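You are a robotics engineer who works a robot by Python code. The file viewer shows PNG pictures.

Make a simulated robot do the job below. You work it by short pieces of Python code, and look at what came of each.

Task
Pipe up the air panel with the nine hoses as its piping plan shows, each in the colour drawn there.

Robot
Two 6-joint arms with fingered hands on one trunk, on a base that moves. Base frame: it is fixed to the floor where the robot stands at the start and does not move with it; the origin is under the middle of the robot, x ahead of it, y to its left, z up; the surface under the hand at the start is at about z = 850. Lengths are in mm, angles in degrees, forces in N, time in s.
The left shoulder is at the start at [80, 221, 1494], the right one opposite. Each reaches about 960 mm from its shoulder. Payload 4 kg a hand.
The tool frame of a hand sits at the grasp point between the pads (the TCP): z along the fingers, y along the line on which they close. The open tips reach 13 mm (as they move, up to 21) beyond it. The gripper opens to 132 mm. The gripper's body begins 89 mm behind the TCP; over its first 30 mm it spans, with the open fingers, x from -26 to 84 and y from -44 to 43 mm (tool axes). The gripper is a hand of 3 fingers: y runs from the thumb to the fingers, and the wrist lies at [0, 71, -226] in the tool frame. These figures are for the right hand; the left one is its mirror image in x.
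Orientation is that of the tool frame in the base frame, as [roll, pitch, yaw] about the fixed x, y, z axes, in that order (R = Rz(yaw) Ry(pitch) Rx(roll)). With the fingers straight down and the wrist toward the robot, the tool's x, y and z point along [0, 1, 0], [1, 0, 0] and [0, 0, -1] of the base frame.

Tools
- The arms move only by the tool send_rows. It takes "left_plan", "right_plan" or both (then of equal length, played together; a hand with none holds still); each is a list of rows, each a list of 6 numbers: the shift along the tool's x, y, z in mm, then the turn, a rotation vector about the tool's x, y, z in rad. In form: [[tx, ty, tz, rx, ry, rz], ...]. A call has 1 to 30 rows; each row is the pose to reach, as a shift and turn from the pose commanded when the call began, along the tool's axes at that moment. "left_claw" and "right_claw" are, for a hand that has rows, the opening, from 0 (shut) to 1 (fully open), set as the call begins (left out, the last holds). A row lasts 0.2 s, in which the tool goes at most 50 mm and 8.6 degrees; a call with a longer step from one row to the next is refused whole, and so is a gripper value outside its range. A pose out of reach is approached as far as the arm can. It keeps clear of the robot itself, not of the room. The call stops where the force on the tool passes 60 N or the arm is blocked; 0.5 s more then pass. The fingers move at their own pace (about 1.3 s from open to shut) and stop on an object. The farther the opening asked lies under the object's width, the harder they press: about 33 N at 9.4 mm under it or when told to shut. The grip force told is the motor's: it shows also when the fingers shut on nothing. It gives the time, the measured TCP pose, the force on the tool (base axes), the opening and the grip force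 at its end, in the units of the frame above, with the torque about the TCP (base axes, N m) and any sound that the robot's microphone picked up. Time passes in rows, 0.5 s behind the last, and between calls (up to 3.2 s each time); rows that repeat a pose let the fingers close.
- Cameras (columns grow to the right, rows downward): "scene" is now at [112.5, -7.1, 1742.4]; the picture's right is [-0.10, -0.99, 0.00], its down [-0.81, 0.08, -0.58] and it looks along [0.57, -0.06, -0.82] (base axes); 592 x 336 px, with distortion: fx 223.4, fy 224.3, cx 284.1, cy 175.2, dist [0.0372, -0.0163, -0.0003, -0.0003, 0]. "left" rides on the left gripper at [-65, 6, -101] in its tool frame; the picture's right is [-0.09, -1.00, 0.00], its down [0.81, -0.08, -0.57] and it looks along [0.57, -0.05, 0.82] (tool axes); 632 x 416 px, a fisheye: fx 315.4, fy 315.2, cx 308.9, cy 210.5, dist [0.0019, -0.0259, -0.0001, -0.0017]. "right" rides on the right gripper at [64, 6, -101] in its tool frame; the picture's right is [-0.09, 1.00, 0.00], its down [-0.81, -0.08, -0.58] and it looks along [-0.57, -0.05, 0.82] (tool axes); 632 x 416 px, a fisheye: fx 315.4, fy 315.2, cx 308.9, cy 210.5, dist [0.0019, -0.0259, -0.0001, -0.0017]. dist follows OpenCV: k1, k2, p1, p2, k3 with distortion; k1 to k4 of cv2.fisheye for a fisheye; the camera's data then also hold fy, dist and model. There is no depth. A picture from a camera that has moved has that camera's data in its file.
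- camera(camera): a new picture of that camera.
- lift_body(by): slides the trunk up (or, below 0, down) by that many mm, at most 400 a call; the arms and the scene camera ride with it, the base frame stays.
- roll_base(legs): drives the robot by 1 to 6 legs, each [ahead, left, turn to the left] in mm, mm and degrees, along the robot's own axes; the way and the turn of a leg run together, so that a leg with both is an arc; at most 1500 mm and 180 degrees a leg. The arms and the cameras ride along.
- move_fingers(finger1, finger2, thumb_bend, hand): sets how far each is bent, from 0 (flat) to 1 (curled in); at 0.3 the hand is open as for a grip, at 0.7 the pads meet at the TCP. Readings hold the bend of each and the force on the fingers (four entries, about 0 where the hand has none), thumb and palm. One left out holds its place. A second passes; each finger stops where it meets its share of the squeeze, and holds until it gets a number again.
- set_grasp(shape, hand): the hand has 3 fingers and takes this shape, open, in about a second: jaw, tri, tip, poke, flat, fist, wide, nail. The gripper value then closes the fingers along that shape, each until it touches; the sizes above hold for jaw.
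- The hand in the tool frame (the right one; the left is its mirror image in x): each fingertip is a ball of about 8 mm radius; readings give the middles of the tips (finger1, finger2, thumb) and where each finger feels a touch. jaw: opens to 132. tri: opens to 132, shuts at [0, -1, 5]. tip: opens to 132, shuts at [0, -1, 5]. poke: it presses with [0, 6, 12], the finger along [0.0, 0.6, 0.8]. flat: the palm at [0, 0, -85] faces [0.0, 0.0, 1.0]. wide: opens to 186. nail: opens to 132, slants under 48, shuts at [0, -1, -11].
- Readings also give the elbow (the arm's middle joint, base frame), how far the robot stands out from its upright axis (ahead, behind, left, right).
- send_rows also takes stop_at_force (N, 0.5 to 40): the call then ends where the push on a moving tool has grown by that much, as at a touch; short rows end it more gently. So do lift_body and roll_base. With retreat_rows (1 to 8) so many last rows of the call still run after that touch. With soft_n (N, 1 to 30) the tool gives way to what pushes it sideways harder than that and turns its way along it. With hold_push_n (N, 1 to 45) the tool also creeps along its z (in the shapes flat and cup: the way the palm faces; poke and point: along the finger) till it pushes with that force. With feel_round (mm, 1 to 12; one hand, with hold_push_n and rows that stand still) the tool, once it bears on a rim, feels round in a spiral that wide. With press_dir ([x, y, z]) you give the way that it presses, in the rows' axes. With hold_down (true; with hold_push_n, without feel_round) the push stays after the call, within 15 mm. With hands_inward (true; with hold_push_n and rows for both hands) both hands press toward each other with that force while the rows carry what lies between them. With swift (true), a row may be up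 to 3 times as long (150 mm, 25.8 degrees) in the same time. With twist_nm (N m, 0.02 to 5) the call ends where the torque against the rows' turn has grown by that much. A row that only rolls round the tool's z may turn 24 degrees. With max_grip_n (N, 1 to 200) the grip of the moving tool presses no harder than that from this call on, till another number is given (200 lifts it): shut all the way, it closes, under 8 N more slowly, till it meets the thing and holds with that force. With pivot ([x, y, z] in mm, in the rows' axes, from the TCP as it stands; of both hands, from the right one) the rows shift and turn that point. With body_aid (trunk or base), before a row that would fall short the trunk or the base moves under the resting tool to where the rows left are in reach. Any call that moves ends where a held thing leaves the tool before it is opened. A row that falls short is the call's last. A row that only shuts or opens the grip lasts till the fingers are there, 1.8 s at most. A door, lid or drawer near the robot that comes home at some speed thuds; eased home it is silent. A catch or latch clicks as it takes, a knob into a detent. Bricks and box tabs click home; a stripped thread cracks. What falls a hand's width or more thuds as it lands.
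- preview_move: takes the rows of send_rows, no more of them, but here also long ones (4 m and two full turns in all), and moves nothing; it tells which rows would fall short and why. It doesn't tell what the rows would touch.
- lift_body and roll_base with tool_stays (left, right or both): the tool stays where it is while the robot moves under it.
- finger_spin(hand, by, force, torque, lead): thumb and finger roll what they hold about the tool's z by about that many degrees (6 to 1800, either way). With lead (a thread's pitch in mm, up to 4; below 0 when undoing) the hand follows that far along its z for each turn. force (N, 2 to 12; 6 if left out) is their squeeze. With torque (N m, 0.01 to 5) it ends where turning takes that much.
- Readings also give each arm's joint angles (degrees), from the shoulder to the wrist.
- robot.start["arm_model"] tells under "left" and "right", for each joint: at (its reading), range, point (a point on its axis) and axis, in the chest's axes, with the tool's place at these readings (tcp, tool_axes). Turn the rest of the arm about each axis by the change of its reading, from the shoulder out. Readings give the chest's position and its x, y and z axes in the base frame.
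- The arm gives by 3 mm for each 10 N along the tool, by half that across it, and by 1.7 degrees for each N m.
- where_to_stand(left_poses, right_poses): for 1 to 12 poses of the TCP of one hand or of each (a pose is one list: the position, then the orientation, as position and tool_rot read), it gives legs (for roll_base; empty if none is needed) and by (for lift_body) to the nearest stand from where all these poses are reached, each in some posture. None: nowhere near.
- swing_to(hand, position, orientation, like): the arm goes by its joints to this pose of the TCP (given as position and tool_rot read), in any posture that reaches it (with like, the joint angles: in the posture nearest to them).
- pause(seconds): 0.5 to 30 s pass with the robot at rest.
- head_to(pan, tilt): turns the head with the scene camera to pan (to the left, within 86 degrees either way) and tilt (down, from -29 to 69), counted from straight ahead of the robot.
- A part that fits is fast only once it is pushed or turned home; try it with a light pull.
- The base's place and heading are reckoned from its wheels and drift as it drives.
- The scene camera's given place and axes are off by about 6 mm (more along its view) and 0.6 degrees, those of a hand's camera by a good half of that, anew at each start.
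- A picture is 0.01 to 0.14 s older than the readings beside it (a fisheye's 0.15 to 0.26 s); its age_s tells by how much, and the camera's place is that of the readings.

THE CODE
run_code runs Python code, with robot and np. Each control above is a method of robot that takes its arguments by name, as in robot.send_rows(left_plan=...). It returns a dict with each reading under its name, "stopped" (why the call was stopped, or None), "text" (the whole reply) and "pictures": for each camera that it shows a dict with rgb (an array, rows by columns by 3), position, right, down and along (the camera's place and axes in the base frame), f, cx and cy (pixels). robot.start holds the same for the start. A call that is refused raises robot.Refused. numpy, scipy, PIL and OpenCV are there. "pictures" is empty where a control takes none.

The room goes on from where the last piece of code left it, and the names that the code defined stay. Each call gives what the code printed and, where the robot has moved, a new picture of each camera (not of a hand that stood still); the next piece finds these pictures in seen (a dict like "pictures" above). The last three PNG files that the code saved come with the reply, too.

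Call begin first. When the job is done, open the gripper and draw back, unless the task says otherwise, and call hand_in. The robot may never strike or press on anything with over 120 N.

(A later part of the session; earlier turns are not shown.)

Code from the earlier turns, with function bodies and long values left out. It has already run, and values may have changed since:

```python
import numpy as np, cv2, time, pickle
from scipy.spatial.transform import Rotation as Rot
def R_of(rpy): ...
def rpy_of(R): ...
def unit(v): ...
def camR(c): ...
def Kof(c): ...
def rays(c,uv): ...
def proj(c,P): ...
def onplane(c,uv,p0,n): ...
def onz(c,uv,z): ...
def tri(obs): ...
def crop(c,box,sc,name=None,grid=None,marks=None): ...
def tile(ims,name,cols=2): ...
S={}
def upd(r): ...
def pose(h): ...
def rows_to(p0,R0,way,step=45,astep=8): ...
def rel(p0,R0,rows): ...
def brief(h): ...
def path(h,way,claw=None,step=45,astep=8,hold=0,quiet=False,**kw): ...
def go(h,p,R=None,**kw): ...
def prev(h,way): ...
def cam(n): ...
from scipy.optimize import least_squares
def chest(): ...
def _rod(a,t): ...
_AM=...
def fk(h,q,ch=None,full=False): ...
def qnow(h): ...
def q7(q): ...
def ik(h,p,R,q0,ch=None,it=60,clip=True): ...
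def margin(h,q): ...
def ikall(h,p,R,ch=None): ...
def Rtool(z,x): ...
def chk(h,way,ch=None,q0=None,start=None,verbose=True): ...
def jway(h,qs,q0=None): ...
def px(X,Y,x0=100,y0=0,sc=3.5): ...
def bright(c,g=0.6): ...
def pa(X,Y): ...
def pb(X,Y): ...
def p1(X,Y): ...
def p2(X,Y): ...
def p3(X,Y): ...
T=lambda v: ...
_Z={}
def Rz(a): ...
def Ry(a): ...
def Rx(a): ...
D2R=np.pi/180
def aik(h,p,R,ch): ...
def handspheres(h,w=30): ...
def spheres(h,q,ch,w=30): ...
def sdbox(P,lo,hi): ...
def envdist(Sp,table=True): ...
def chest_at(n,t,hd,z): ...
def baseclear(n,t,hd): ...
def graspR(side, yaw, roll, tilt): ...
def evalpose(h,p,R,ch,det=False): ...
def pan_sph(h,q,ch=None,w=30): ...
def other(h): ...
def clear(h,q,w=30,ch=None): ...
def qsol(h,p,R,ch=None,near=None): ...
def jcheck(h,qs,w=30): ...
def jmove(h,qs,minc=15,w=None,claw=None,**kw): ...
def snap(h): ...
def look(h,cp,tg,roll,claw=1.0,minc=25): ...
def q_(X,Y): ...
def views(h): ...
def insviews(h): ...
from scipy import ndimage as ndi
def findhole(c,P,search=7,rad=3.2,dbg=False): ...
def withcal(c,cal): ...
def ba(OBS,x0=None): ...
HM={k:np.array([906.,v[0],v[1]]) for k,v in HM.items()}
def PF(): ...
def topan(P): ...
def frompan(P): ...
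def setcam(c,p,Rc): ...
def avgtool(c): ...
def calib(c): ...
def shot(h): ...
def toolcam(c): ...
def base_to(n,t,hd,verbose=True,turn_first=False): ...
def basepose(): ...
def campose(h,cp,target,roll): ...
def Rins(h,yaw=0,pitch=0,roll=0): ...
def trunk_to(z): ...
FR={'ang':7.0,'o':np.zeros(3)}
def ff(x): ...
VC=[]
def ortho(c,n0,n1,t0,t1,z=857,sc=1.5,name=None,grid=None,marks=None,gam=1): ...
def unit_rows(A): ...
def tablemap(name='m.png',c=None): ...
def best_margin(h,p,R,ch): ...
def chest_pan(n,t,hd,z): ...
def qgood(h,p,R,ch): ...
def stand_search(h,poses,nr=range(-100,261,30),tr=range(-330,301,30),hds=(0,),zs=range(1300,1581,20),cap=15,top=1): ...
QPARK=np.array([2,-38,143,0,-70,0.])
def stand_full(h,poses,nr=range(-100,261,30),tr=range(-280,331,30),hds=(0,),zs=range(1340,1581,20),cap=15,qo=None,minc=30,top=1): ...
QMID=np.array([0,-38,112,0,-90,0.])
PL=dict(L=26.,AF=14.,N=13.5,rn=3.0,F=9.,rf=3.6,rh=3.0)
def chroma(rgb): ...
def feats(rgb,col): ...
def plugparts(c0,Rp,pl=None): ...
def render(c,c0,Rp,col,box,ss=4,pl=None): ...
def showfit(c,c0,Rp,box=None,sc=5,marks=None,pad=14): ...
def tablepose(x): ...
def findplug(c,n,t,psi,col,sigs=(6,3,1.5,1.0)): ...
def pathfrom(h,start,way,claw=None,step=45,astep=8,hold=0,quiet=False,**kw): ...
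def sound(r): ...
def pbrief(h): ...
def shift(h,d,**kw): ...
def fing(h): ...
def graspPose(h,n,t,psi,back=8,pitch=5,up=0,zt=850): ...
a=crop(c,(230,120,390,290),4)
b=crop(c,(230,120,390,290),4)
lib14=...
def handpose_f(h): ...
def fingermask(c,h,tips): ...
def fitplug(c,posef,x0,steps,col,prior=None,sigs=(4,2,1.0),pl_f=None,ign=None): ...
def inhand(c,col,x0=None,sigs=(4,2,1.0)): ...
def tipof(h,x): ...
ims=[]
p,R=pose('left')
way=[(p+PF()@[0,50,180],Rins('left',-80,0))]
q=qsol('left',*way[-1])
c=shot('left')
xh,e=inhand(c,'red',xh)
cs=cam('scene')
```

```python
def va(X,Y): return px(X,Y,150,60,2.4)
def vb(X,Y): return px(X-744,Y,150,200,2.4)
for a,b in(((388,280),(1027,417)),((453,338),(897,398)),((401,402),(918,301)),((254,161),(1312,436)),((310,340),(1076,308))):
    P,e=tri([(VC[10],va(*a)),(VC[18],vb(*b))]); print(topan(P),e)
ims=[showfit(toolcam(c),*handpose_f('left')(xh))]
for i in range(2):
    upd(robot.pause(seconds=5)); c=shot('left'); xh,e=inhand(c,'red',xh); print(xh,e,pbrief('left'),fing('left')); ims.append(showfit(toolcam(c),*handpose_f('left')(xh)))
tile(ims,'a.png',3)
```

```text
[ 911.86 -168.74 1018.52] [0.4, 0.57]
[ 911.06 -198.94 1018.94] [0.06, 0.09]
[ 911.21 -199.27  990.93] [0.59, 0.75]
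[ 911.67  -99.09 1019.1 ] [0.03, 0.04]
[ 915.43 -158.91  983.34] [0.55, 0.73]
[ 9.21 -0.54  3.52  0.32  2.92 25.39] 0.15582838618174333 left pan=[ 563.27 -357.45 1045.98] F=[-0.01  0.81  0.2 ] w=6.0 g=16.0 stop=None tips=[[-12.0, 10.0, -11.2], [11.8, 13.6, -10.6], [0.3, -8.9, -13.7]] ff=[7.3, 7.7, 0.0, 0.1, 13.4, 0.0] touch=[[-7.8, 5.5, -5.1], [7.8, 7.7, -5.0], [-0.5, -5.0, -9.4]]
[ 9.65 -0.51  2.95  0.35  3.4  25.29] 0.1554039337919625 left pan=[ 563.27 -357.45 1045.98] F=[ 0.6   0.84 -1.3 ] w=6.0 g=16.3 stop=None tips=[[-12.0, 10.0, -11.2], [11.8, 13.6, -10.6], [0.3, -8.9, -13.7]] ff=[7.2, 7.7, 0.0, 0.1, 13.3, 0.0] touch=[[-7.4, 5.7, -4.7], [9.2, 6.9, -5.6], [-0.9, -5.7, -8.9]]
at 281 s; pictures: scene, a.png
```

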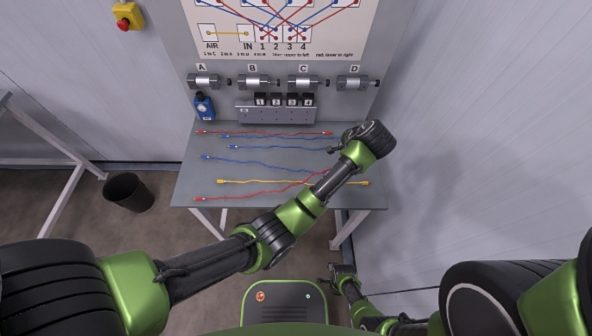

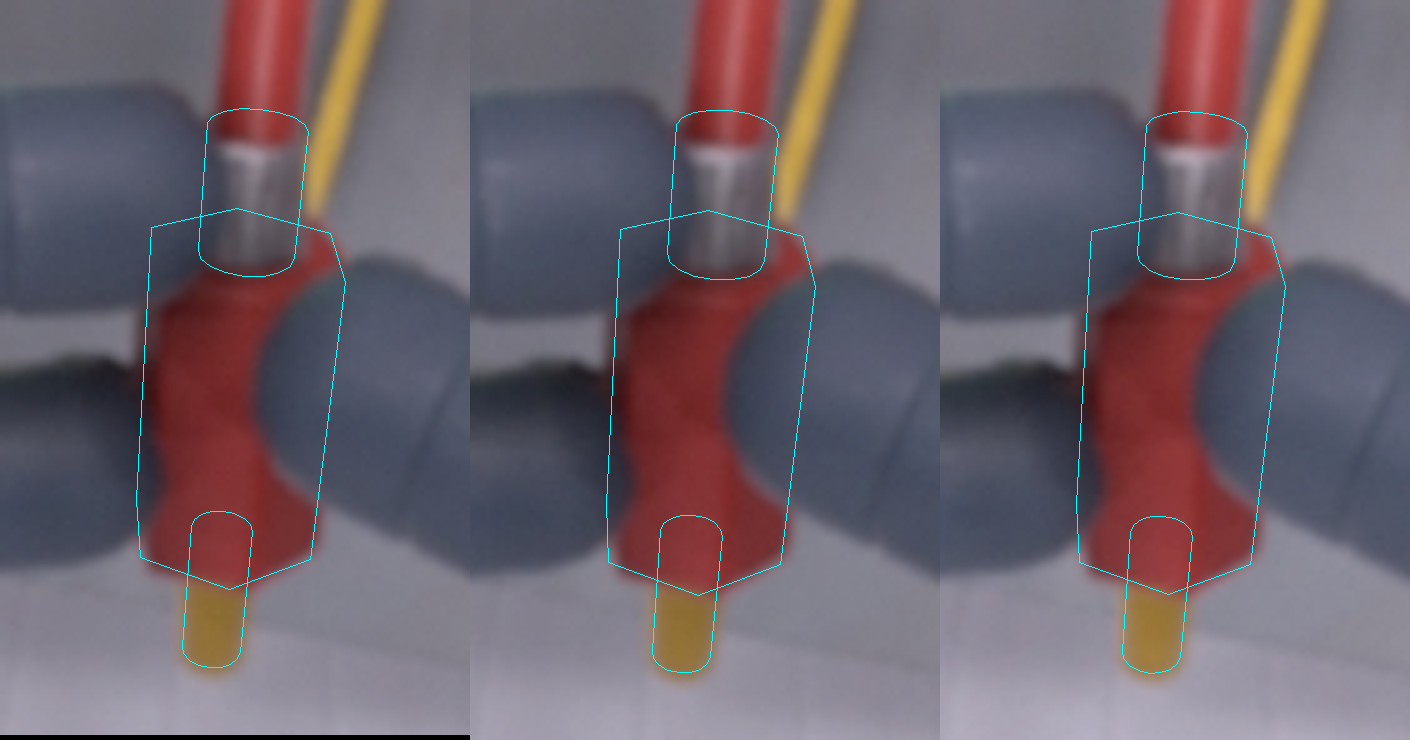

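```python
lib15 = r'''
def W(h,n,t,z,psi,pitch=0,roll=0): return frompan([n,t,z]),Rins(h,psi,pitch,roll)
def wcheck(h,way,ch=None,start=None,w=10,verbose=True,skip=()):
    ch=chest() if ch is None else ch
    p0,R0=pose(h) if start is None else start
    worst=(99,None); cl=(999,); qs=[]
    for p,R in rows_to(p0,R0,way,25,5):
        q,m=qgood(h,p-PF()@[4,0,-2.5],R,ch)
        if m<worst[0]: worst=(round(m,1),np.round(topan(p)),None if q is None else np.round(q))
        if q is None: continue
        qs.append(q); c=clear(h,q,w,ch)
        S0=spheres(h,q,ch); own=(sdbox((S0[:-5,:3]-ch[0])@ch[1],[-150,-150,-900],[130,150,200])-S0[:-5,3]).min()
        if own+20<c[0]: c=(own+20,'own',0)
        if c[0]<cl[0] and c[1] not in skip: cl=(round(c[0]),c[1],c[2],np.round(topan(p)))
    jump=np.abs(np.diff(qs,axis=0)).max() if len(qs)>1 else 0
    if verbose: print('margin',worst,'clear',cl,'jump',round(jump))
    return worst[0],cl[0],jump
def wgo(h,way,minm=2,minc=12,skip=(),**kw):
    m,c,j=wcheck(h,way,verbose=False,skip=skip,w=int(S[h+'_grip_width']//10*10))
    if m<minm or c<minc or j>30:
        wcheck(h,way,skip=skip); raise RuntimeError('path check failed')
    r=pathfrom(h,pose(h),way,**kw)
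    d=np.linalg.norm(pose(h)[0]-way[-1][0])
    if r['stopped'] or d>10: raise RuntimeError(f"did not arrive {d:.0f} {r['stopped']}")
    return r
'''
open('lib15.py','w').write(lib15); exec(lib15)
h='left'; b=basepose()
w0=[W(h,560,-250,1070,-75,10)]
wcheck(h,w0)
ch=chest_pan(*b,1586)
w1=[W(h,550,-100,1340,-60,25),W(h,550,60,1440,-50,35),W(h,560,120,1500,-45,40)]
wcheck(h,w1,ch,start=W(h,560,-250,1196,-75,10))
ch=chest_pan(200,-260,0,1586)
w2=[W(h,740,-250,1500,-30,40),W(h,750,-490,1500,-25,40)]
wcheck(h,w2,ch,start=W(h,716,22,1500,-45,40))
w3=[W(h,750,-490,1450,-25,40),W(h,760,-300,1250,-10,35),W(h,770,-120,1070,0,25),W(h,800,-44,990,0,10)]
wcheck(h,w3,ch,start=w2[-1])
for z in(1400,1450,1500,1550): print(z,qgood(h,*W(h,886,-44,902,0,3),chest_pan(200,-260,0,z)))
```

```text
margin (np.float64(21.9), array([ 560., -250., 1070.]), array([ -40.,   20.,  107.,  -26.,  -93., -132.])) clear (14, 'own', 0, array([ 560., -250., 1070.])) jump 6
margin (np.float64(-12.5), array([ 560.,  120., 1500.]), array([  21.,   42.,  140.,   14., -127., -127.])) clear (13, 'own', 0, array([ 558., -217., 1228.])) jump 4
margin (np.float64(-15.7), array([ 723.,  -52., 1500.]), array([   6.,   42.,  143.,   -6., -131., -128.])) clear (64, 'own', 0, array([ 750., -490., 1500.])) jump 8
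margin (np.float64(-0.4), array([ 750., -490., 1475.]), array([ -56.,   53.,   93.,  -63., -115.,  -89.])) clear (-14, 'own', 0, array([ 767., -169., 1119.])) jump 6
1400 (array([ -7.19,  36.95,  60.05, -40.68, -97.52, -86.99]), np.float64(17.478213508993676))
1450 (array([ -7.19,  37.68,  50.41, -40.26, -90.74, -81.2 ]), np.float64(24.259178436260697))
1500 (array([ -7.18,  41.27,  35.35, -40.73, -82.  , -73.74]), np.float64(23.35070806771212))
1550 (None, np.float64(-59.64531492487415))
at 281 s; pictures: none, as the robot has not moved
```

```python
lib16 = r'''
from scipy.optimize import minimize
def owncl(h,q,ch):
    S0=spheres(h,q,ch); return (sdbox((S0[:-5,:3]-ch[0])@ch[1],[-150,-150,-900],[130,150,200])-S0[:-5,3]).min()
def freeplan(h,pts,Rdes=None,ch=None,start=None,ds=30,mm=12,wdes=0.15,Rend=None):
    """pts in panel frame; orientation adapts to keep joint margins"""
    ch=chest() if ch is None else ch; p0,R0=pose(h) if start is None else start
    sg=1 if h=='left' else -1; P=[]; pa=p0
    for pt in pts:
        pb=frompan(pt); n=max(1,int(np.ceil(np.linalg.norm(pb-pa)/ds))); P+=[pa+(pb-pa)*i/n for i in range(1,n+1)]; pa=pb
    way=[]; R=R0; off=PF()@[4,0,-2.5]
    for p in P:
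        def cost(x):
            Rn=Rot.from_rotvec(x*D2R).as_matrix()@R; r=aik(h,p-off,Rn,ch)
            c=(x@x)
            if Rdes is not None: c+=wdes*np.degrees(Rot.from_matrix(Rn@Rdes.T).magnitude())**2
            if r is None: return c+1e5+300*np.linalg.norm(p+Rn@_Z[h]['w']-ch[0]-ch[1]@_Z[h]['S'])
            q=r[0][0]; m=_AM[h]; d=np.minimum(q-m['lo'],m['hi']-q); d[2]=min(d[2],q[2]-8)
            c+=30*(np.maximum(0,mm-d)**2).sum()+30*max(0,25-abs(q[4]))**2
            c+=30*max(0,-np.degrees(np.arcsin(sg*Rn[2,0])))**2+30*max(0,np.degrees(np.arcsin(Rn[2,2]))+5)**2
            return c
        x=minimize(cost,np.zeros(3),method='Nelder-Mead',options=dict(initial_simplex=np.vstack([np.zeros(3),5*np.eye(3)]),xatol=.2,fatol=.5)).x
        if np.linalg.norm(x)>10: x*=10/np.linalg.norm(x)
        R=Rot.from_rotvec(x*D2R).as_matrix()@R; way.append((p,R))
    if Rend is not None: way.append((P[-1],Rend))
    return way
def ypr(h,R):
    sg=1 if h=='left' else -1; M=PF().T@R@np.array([[sg,0,0],[0,-sg,0],[0,0,-1.]]); e=Rot.from_matrix(M).as_euler('ZYX',degrees=True); return np.round([e[0],-e[1],e[2]])
'''
open('lib16.py','w').write(lib16); exec(lib16)
ch=chest_pan(*b,1586)
w1=freeplan(h,[(580,-100,1340),(580,60,1440),(600,120,1500)],Rins(h,-45,45),ch,start=W(h,560,-250,1196,-75,10))
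wcheck(h,w1,ch,start=W(h,560,-250,1196,-75,10)); print(ypr(h,w1[-1][1]))
ch=chest_pan(140,-260,0,1586); st=(frompan([696,22,1500]),w1[-1][1])
w2=freeplan(h,[(750,-250,1500),(750,-490,1500)],Rins(h,-20,45),ch,start=st); wcheck(h,w2,ch,start=st); print(ypr(h,w2[-1][1]))
w3=freeplan(h,[(750,-490,1450),(760,-300,1250),(770,-120,1070),(780,-60,1020)],Rins(h,0,15),ch,start=w2[-1]); wcheck(h,w3,ch,start=w2[-1]); print(ypr(h,w3[-1][1]))
```

```text
margin (np.float64(10.9), array([ 580.,  -66., 1361.]), array([  -5.,   20.,  136.,    6., -103., -131.])) clear (7, 'own', 0, array([ 566., -207., 1237.])) jump 8
[-63.  56.   6.]
margin (np.float64(11.6), array([ 710.,  -46., 1500.]), array([  20.,   33.,  135.,   30., -103., -118.])) clear (75, 'own', 0, array([ 750., -490., 1500.])) jump 5
[-29.  51.   1.]
margin (np.float64(11.8), array([ 751., -481., 1440.]), array([ -52.,   48.,   91.,  -60., -103.,  -81.])) clear (30, 'own', 0, array([ 767., -170., 1120.])) jump 2
[-3. 19. -0.]
at 281 s; pictures: none, as the robot has not moved
```

```python
wgo(h,w0,step=20,minc=5)
trunk_to(1586)
w1=freeplan(h,[(590,-100,1340),(585,60,1440),(580,110,1500)],Rins(h,-45,45))
wgo(h,w1,step=15,astep=4,minc=0,hold=3)
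upd(robot.head_to(pan=10,tilt=48))
cs=cam('scene'); crop(cs,(140,40,440,300),3.5,'a.png'); print(fing(h))
```

```text
left pan=[ 558.05 -252.01 1069.18] F=[ 0.01 -0.81  0.1 ] w=5.9 g=16.1 stop=None 
left pan=[ 579.39  109.97 1500.88] F=[ 0.38  0.66 -0.5 ] w=5.9 g=15.4 stop=None 
tips=[[-12.0, 10.0, -11.2], [11.8, 13.6, -10.6], [0.3, -8.9, -13.7]] ff=[7.4, 7.4, 0.0, 0.0, 14.5, 0.1] touch=[[-6.6, 5.1, -4.5], [8.6, 7.1, -5.2], [-0.7, -4.4, -8.2]]
at 295 s; pictures: scene, right, left, a.png
```

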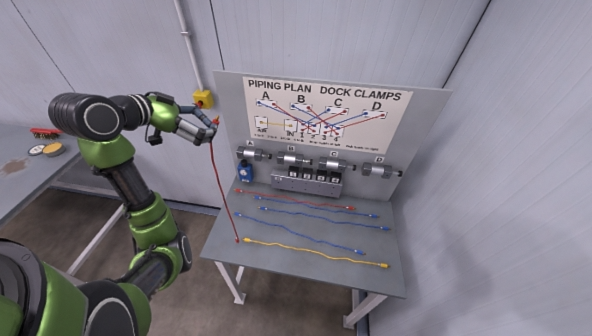

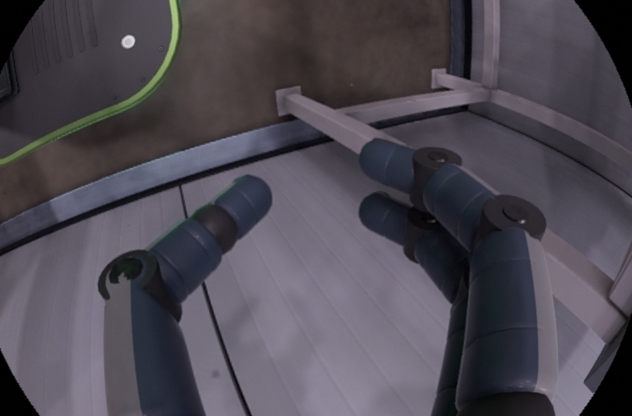

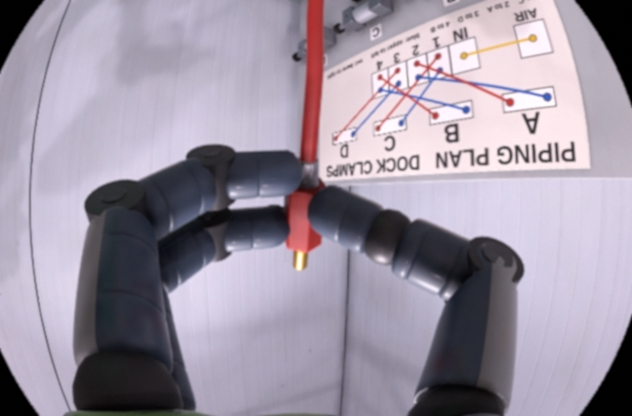

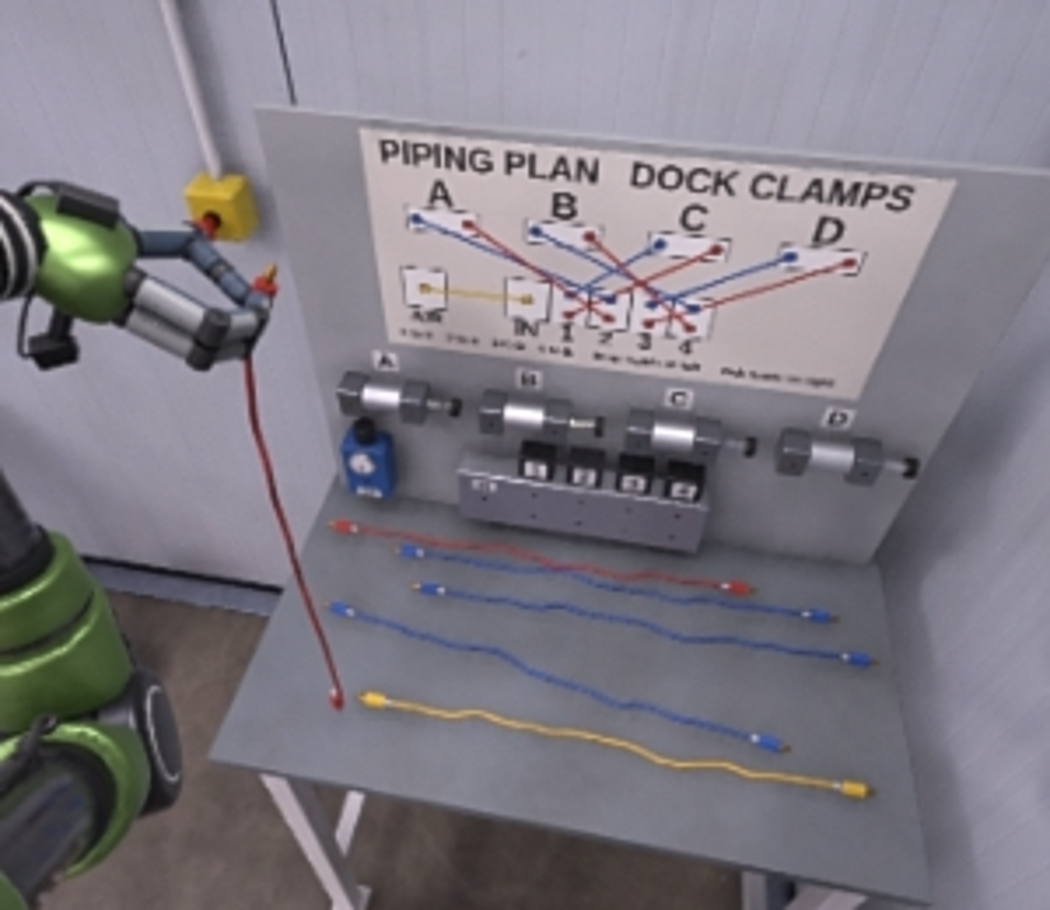

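```python
p=topan(pose(h)[0]); wgo(h,freeplan(h,[p+[0,-30,30]]),step=15,astep=4,minc=0)
base_to(150,-250,0)
w2=freeplan(h,[(735,-250,1530),(735,-500,1520)],Rins(h,-20,50))
wgo(h,w2,step=15,astep=4,minc=0,hold=3); print(ypr(h,pose(h)[1]))
upd(robot.head_to(pan=-10,tilt=52)); upd(robot.pause(seconds=3))
cs=cam('scene'); crop(cs,(140,40,440,300),3.5,'a.png')
```

```text
left pan=[ 576.86   80.77 1530.88] F=[ 0.84  1.11 -0.4 ] w=5.9 g=15.5 stop=None 
base None [ 144.95 -247.51   -0.21]
left pan=[ 736.03 -500.51 1519.78] F=[-0.67  0.28 -0.3 ] w=5.7 g=16.1 stop=None 
[-28.  54.  -2.]
at 316 s; pictures: scene, right, left, a.png
```

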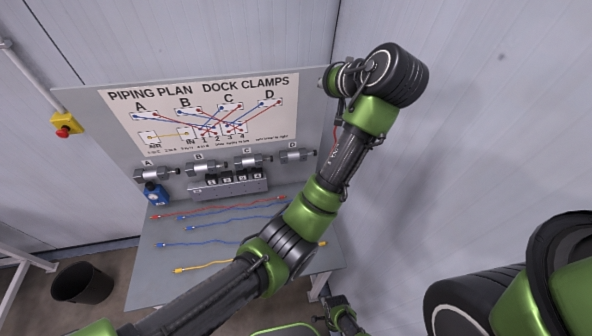

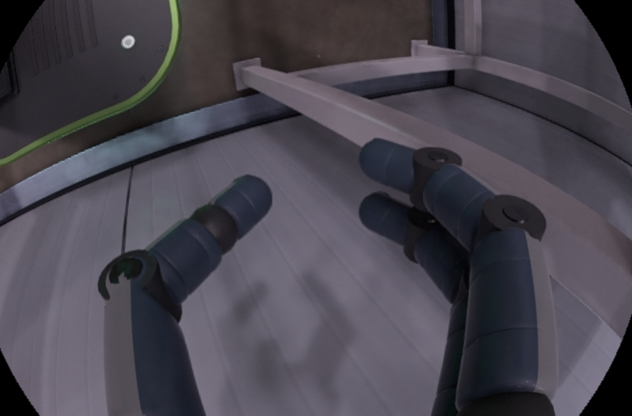

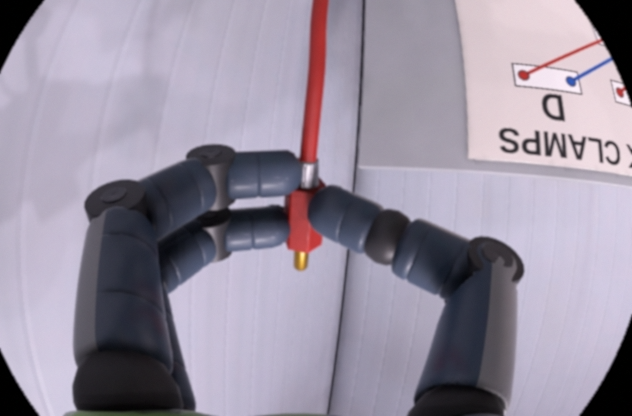

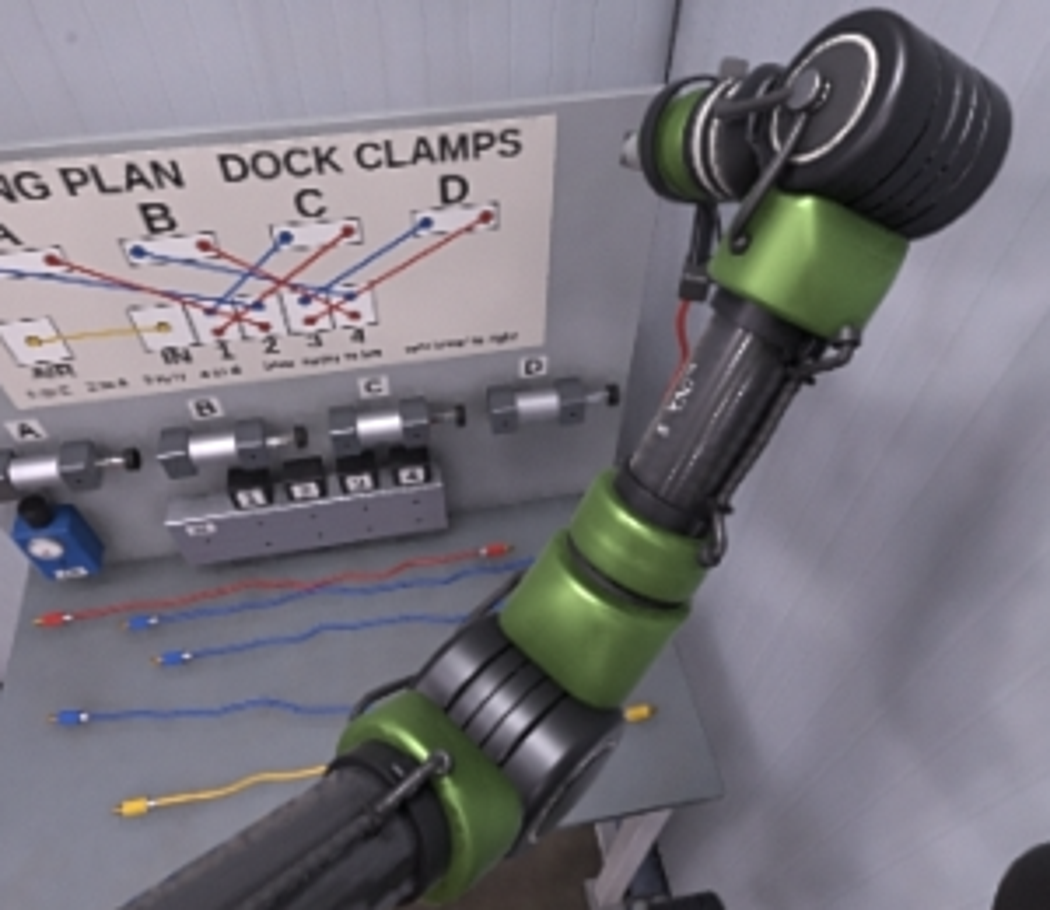

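```python
w3=freeplan(h,[(735,-495,1490),(735,-440,1450),(735,-330,1340),(740,-200,1170),(760,-90,1030)],Rins(h,0,15))
wgo(h,w3,step=15,astep=4,minc=0,hold=2)
trunk_to(1500)
print(pbrief(h),ypr(h,pose(h)[1]))
upd(robot.head_to(pan=0,tilt=60)); tablemap()
```

```text
left pan=[ 761.54  -87.77 1029.78] F=[ 0.11 -0.82  0.  ] w=5.7 g=16.3 stop=None 
left pan=[760.96 -87.5  945.48] F=[ 0.43  0.25 -0.1 ] w=5.7 g=16.5 stop=None [-4. 21.  0.]
at 333 s; pictures: scene, right, left, m.png
```

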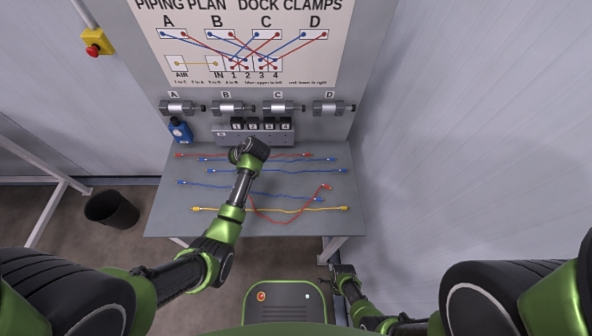

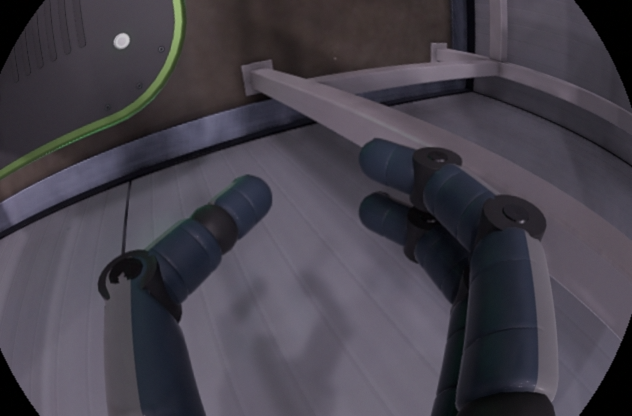

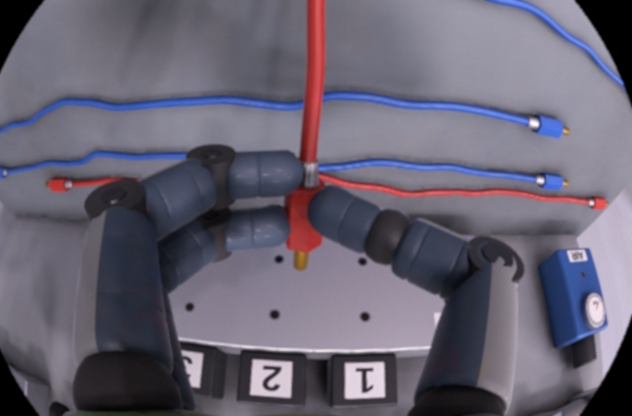

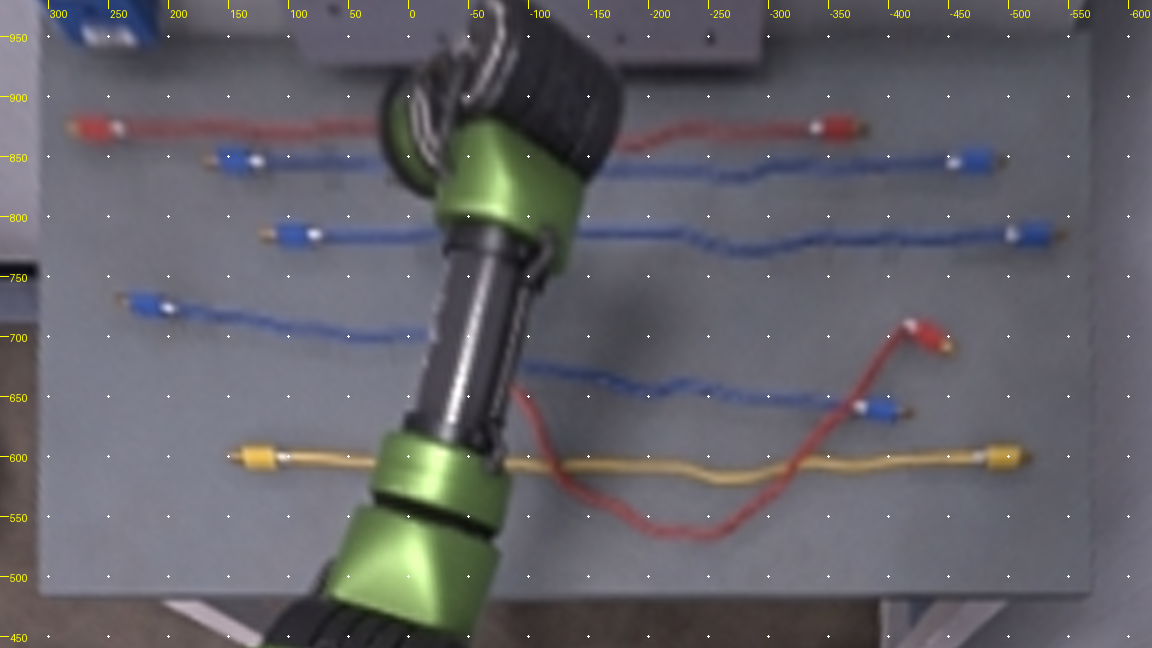

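```python
lib17 = r'''
USED=set()
def detect(c,search,names=None):
    fm=fingermask(c,c['h'],S[c['h']+'_fingertips']); out={}
    for k in (names or HM):
        if k in USED: continue
        f=findhole(c,frompan(HM[k]),search=search)
        if f is not None and not fm[int(f[0][1]),int(f[0][0])]: out[k]=f[0]
    return out
def moved(c,x):
    Rd=Rot.from_rotvec(np.array(x[3:6])*D2R).as_matrix(); piv=c['tp']
    d=setcam(c,piv+x[:3]+Rd@(c['position']-piv),Rd@camR(c)); d['tp']=piv+x[:3]; d['tR']=Rd@c['tR']; return d
def pnp(c,ob,sig):
    P=frompan(np.array([HM[k] for k in ob])); U=np.array(list(ob.values()))
    f=lambda x: np.r_[((proj(moved(c,x),P)-U)/0.2).ravel(),x/np.array(sig)]
    o=least_squares(f,np.zeros(6),loss='soft_l1',f_scale=3)
    return o.x,np.linalg.norm(o.fun[:-6].reshape(-1,2),axis=1)*0.2
def locate(c,wide=False,update=False,verbose=True):
    """returns c with its pose refined against the ports"""
    sig=[15,15,.7,.12,.12,1.] if wide else [.8,.8,.6,.12,.12,.15]
    best=None
    starts=[(0,0)] if not wide else [(0,0),(8,0),(-8,0),(0,8),(0,-8),(12,12),(-12,12),(12,-12),(-12,-12)]
    for dx,dy in starts:
        ob=detect(moved(c,np.r_[dx,dy,0,0,0,0]),9 if wide else 7)
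        if len(ob)<(3 if wide else 1): continue
        x,e=pnp(c,ob,sig); ob=detect(moved(c,x),3)
        if len(ob)<(3 if wide else 1): continue
        x,e=pnp(c,ob,sig); ob={k:v for (k,v),ee in zip(ob.items(),e) if ee<1.0}
        if len(ob)<(3 if wide else 1): continue
        x,e=pnp(c,ob,sig)
        if best is None or len(ob)>len(best[2]): best=(x,e,ob)
        if len(ob)>=5: break
    if best is None:
        if verbose: print('locate: no holes')
        return None
    x,e,ob=best
    if verbose: print('locate',list(ob),'x',x,'err',round(float(e.max()),2))
    d=moved(c,x); d['ob']=ob
    if update:   # shift the panel frame instead of the hand
        Rd=Rz(x[5]*D2R); piv=c['tp']; dp=np.r_[x[:2],0]
        FR['o']=piv+Rd.T@(FR['o']-piv-dp); FR['ang']-=x[5]
        d=moved(c,np.r_[0,0,x[2:5],0]); d['ob']=ob
    return d
def plugworld(c,xh):
    tip,Rp=tipof(c['h'],xh); return topan(c['tp']+c['tR']@tip),PF().T@c['tR']@Rp[:,0]
def aim(h,xh,tip,pitch=0,roll=0,yaw=0):
    """tool pose that puts the held plug's tip at tip (panel frame) with its axis at yaw,pitch"""
    t,Rp=tipof(h,np.r_[xh[:5],0]); R=PF()@Rz(yaw*D2R)@Ry(-pitch*D2R)@Rx(roll*D2R)@Rp.T
    return frompan(tip)-R@t,R
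def inhand(c,col,x0=None,sigs=(3,1.6,1.0),pz=(5.3,1.5),pp=(0,4)):
    h=c['h']; x0=np.array([8,0,5.3,0,0,0.] if x0 is None else x0,float)
    pf=handpose_f(h); ign=fingermask(c,h,S[h+'_fingertips'])
    pr=lambda x: np.array([(x[2]-pz[0])/pz[1],(x[4]-pp[0])/pp[1],(x[5]-x0[5])/30])*1.5
    x,e,box=fitplug(toolcam(c),pf,x0,[.3,.3,.5,1,1.5,4],col,prior=pr,sigs=sigs,ign=ign)
    return x,e
'''
open('lib17.py','w').write(lib17); exec(lib17)
c=locate(shot(h),wide=True,update=True); print(FR)
xh,e=inhand(c,'red',[8,-.5,5,0,0,25]); print(xh,e)
p,R=aim(h,xh,HM['1L']+[-25,0,0],pitch=2); print(qgood(h,p,R,chest()))
for z in(1400,1440,1480): print(z,[round(qgood(h,p+PF()@[40,0,0],R,chest_pan(n,-200,0,z))[1]) for n in(145,180,220)])
showfit(toolcam(c),*handpose_f(h)(xh)).save('a.png')
```

```text
locate ['AIR', '1U', '2U', '3U', '2L'] x [ 0.72 -1.29 -0.21 -0.1   0.01  0.02] err 0.13
{'ang': np.float64(6.693162907960478), 'o': array([-0.69,  6.1 ,  0.02])}
[ 8.12 -0.19  5.31  0.8   2.86 18.48] 0.11132696974486422
(None, np.float64(-59.420765694441016))
1400 [-59, 19, 12]
1440 [-59, 12, 18]
1480 [-60, -59, 25]
at 333 s; pictures: a.png
```

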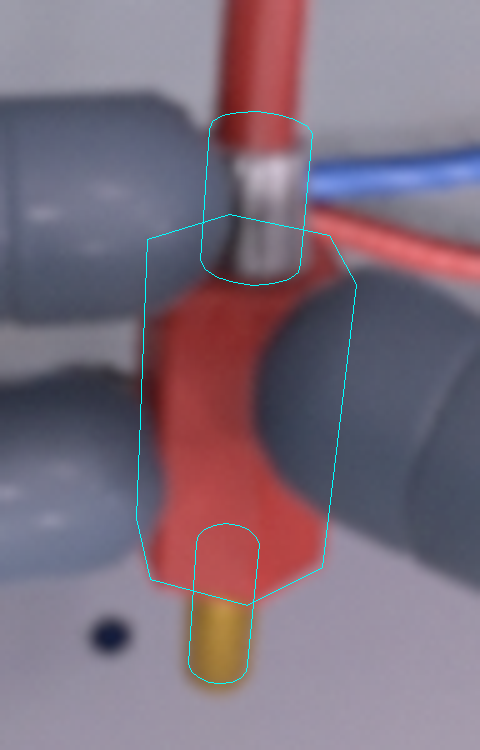

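```python
def base_stay(h,n,t):
    x,y,h0=S['robot x, y, heading']; d=frompan([n,t,0])[:2]-[x,y]; a=h0*D2R
    r=upd(robot.roll_base(legs=[[float(d[0]*np.cos(a)+d[1]*np.sin(a)),float(-d[0]*np.sin(a)+d[1]*np.cos(a)),0]],tool_stays=h)); print('base',r['stopped'],basepose())
jmove('right',[QMID,QPARK],minc=20)
base_stay('left',220,-190)
r=upd(robot.lift_body(by=-40,tool_stays='left')); print(r['stopped'],S['chest position'])
p,R=aim(h,xh,HM['1L']+[-25,0,0],pitch=3); wgo(h,[(p+[0,0,20],R),(p,R)],step=15,skip=('parts',),hold=2)
for cp in([800,-260,940],[760,-250,960],[830,-280,960]):
  for roll in range(-180,180,30):
    p2,R2=campose('right',frompan(cp),frompan([870,-44,907]),roll); q=qsol('right',p2,R2)
    if q is not None and clear('right',q,70)[0]>5: print(cp,roll,np.round(q),clear('right',q,70))
```

```text
right p=[ 614.8 -404.3 1106.1] rot=[105.   -0.1  94.5] F=[ 0.3  0.4 -0.1] w=33.7 g=0.0 q=[  2 -39   0 143   0 -69   0] stop=None
base None [ 218.16 -188.92   -0.39]
None [240.6, -154.0, 1463.7]
margin (np.float64(11.8), array([812., -62., 929.]), array([ -19.,   19.,   82.,  -42., -103.,  -79.])) clear (-1, 'own', 0, array([776., -81., 939.])) jump 10
Traceback (most recent call last):
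  File "code65", line 8, in <module>
    p,R=aim(h,xh,HM['1L']+[-25,0,0],pitch=3); wgo(h,[(p+[0,0,20],R),(p,R)],step=15,skip=('parts',),hold=2)
                                              ~~~^^^^^^^^^^^^^^^^^^^^^^^^^^^^^^^^^^^^^^^^^^^^^^^^^^^^^^^^^
RuntimeError: path check failed
at 342 s; pictures: scene, right, left
```

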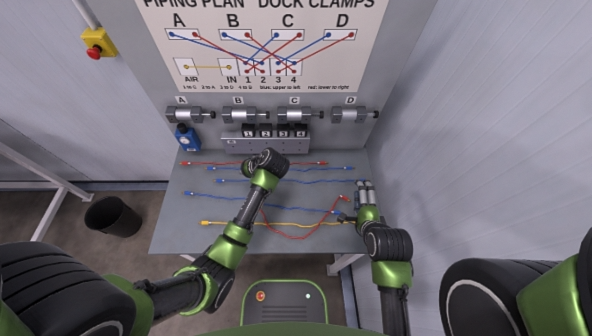

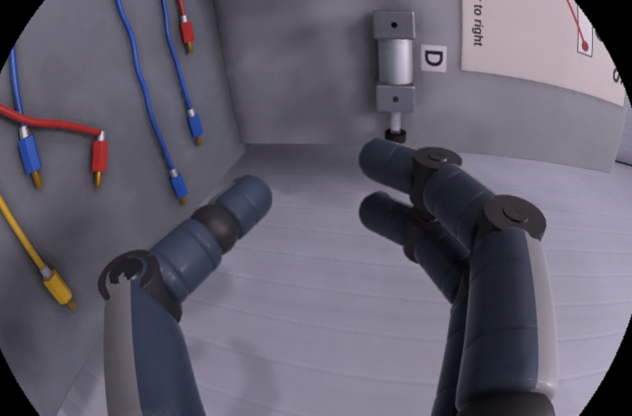

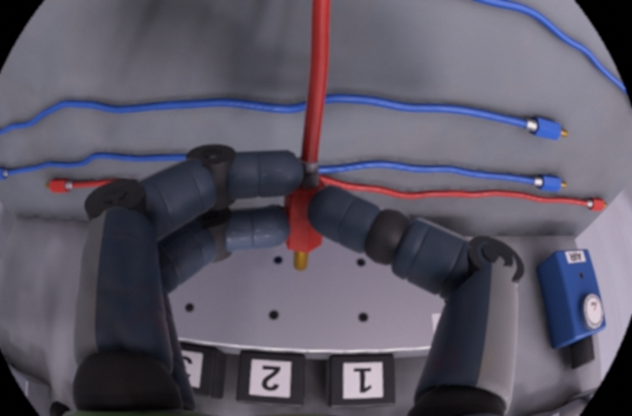

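```python
def wgo(h,way,minm=2,minc=12,skip=(),**kw):
    m,c,j=wcheck(h,way,verbose=False,skip=tuple(skip)+('own',),w=int(S[h+'_grip_width']//10*10))
    if m<minm or c<minc or j>30:
        wcheck(h,way,skip=tuple(skip)+('own',)); raise RuntimeError('path check failed')
    k=max(1,int(np.ceil(len(way)/25))); tx=prev(h,way[::-1][::k][::-1])
    if 'fall short' in tx: raise RuntimeError(tx[:300])
    r=pathfrom(h,pose(h),way,**kw)
    d=np.linalg.norm(pose(h)[0]-way[-1][0])
    if r['stopped'] or d>10: raise RuntimeError(f"did not arrive {d:.0f} {r['stopped']}")
    return r
def wcheck(h,way,ch=None,start=None,w=10,verbose=True,skip=('own',)):
    ch=chest() if ch is None else ch
    p0,R0=pose(h) if start is None else start
    worst=(99,None); cl=(999,); qs=[]; o=other(h); So=pan_sph(o,qnow(o),ch,int(S[o+'_grip_width']//10*10))
    for p,R in rows_to(p0,R0,way,25,5):
        q,m=qgood(h,p-PF()@[4,0,-2.5],R,ch)
        if m<worst[0]: worst=(round(float(m),1),np.round(topan(p)),None if q is None else np.round(q))
        if q is None: continue
        qs.append(q); Sp=pan_sph(h,q,ch,w); Sp[:,:3]+=[4,0,-2.5]; D=envdist(Sp); D['rwall']=Sp[:,1]+655-Sp[:,3]
        D['arm']=(np.linalg.norm(Sp[:,None,:3]-So[None,:,:3],axis=2)-Sp[:,None,3]-So[None,:,3]).min(1)
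        for k,v in D.items():
            if k not in skip and v.min()<cl[0]: cl=(round(v.min()),k,int(v.argmin()),np.round(topan(p)))
    jump=np.abs(np.diff(qs,axis=0)).max() if len(qs)>1 else 0
    if verbose: print('margin',worst,'clear',cl,'jump',round(jump))
    return worst[0],cl[0],jump
wgo(h,[(p+[0,0,20],R),(p,R)],step=15,skip=('parts',),hold=2)
for cp in([800,-260,940],[760,-250,960],[780,-300,980]):
  for roll in range(-180,180,30):
    p2,R2=campose('right',frompan(cp),frompan([870,-44,907]),roll); q=qsol('right',p2,R2)
    if q is not None and clear('right',q,70)[0]>5: print(cp,roll,np.round(q),clear('right',q,70),jcheck('right',[q],70))
```

```text
left pan=[849.12 -44.27 899.78] F=[-0.06 -0.5   0.3 ] w=5.7 g=15.6 stop=None 
[800, -260, 940] 120 [ -20.    3.   69.  -17.   35. -149.] (np.float64(10.38539372594721), 'parts', 14) (np.float64(10.38539372594721), 'parts', 14)
[760, -250, 960] -180 [ -22.    4.   92.  -12.  -39. -115.] (np.float64(11.70063531960534), 'parts', 15) (np.float64(11.70063531960534), 'parts', 15)
[760, -250, 960] -150 [ -16.   12.   85.    8.  -60. -112.] (np.float64(17.643358673483476), 'parts', 15) (np.float64(17.643358673483476), 'parts', 15)
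[760, -250, 960] -120 [ -10.   21.   70.   24.  -74. -105.] (np.float64(23.754116622489846), 'parts', 21) (np.float64(23.754116622489846), 'parts', 21)
[760, -250, 960] 120 [ -28.   -2.   79. -162.  -26.   -7.] (np.float64(31.094086270221624), 'parts', 14) (np.float64(29.186536951560356), 'parts', 14)
[760, -250, 960] 150 [-27.  -1.  90. -59. -16. -88.] (np.float64(18.646397303565323), 'parts', 15) (np.float64(18.64639730356521), 'parts', 15)
[780, -300, 980] -150 [ -10.   15.   85.   15.  -67. -127.] (np.float64(7.215639630350097), 'parts', 16) (np.float64(7.215639630350097), 'parts', 16)
[780, -300, 980] 90 [-11.   1.  68. 144. -58.  22.] (np.float64(29.43092618614662), 'table', 30) (np.float64(29.43092618614662), 'table', 30)
[780, -300, 980] 120 [-15.  -4.  86. 144. -23.  46.] (np.float64(27.273583029518136), 'parts', 14) (np.float64(27.27358302951825), 'parts', 14)
[780, -300, 980] 150 [ -16.   -2.   95. -159.   14.    8.] (np.float64(11.782519171866056), 'parts', 15) (np.float64(11.782519171866056), 'parts', 15)
at 345 s; pictures: scene, left
```

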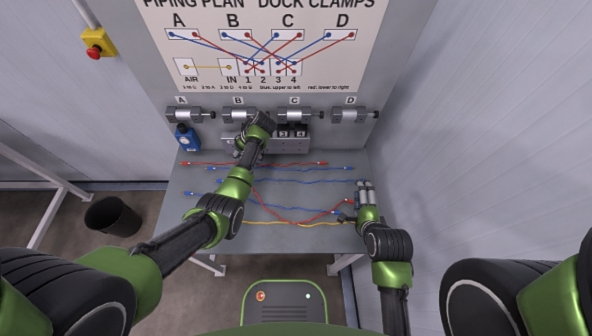

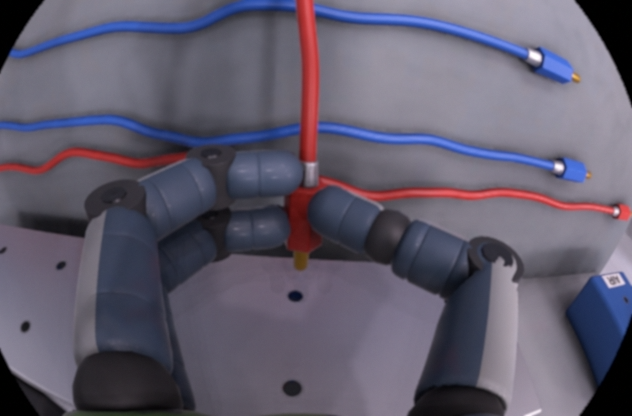

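```python
p2,R2=campose('right',frompan([770,-250,955]),frompan([870,-44,907]),-150); q=qsol('right',p2,R2)
print(jcheck('right',[q],80)); jmove('right',[q],claw=0.6,minc=5,hold=3)
cr=locate(shot('right')); cl=locate(shot('left'))
xh,e=inhand(cl,'red',xh); print(xh,e,plugworld(cl,xh))
c0,Rp=handpose_f(h)(xh); c0w,Rpw=cl['tp']+cl['tR']@c0,cl['tR']@Rp
tile([showfit(cr,c0w,Rpw,sc=6,pad=45,marks=proj(cr,frompan(HM['1L']))),showfit(cl,c0w,Rpw,sc=4,marks=proj(cl,frompan(HM['1L'])))],'a.png')
```

```text
(np.float64(5.954942952210445), 'parts', 15)
right p=[832.4 -44.4 927.8] rot=[ 146.6   38.7 -133.9] F=[ 0.1 -0.1 -0.5] w=78.2 g=0.0 q=[ -15   13    0   83   10  -58 -115] stop=None
locate ['2U', '1L', '2L'] x [ 0.85  1.24  0.34 -0.03 -0.06  0.13] err 0.44
locate ['1U', '3U', '1L', '3L'] x [ 0.01  1.34  0.47 -0.12 -0.11  0.05] err 0.22
[ 7.63 -0.25  5.8   0.77  2.44 31.97] 0.12754934102143836 (array([882.62, -42.8 , 907.27]), array([1.  , 0.  , 0.05]))
at 350 s; pictures: scene, right
```

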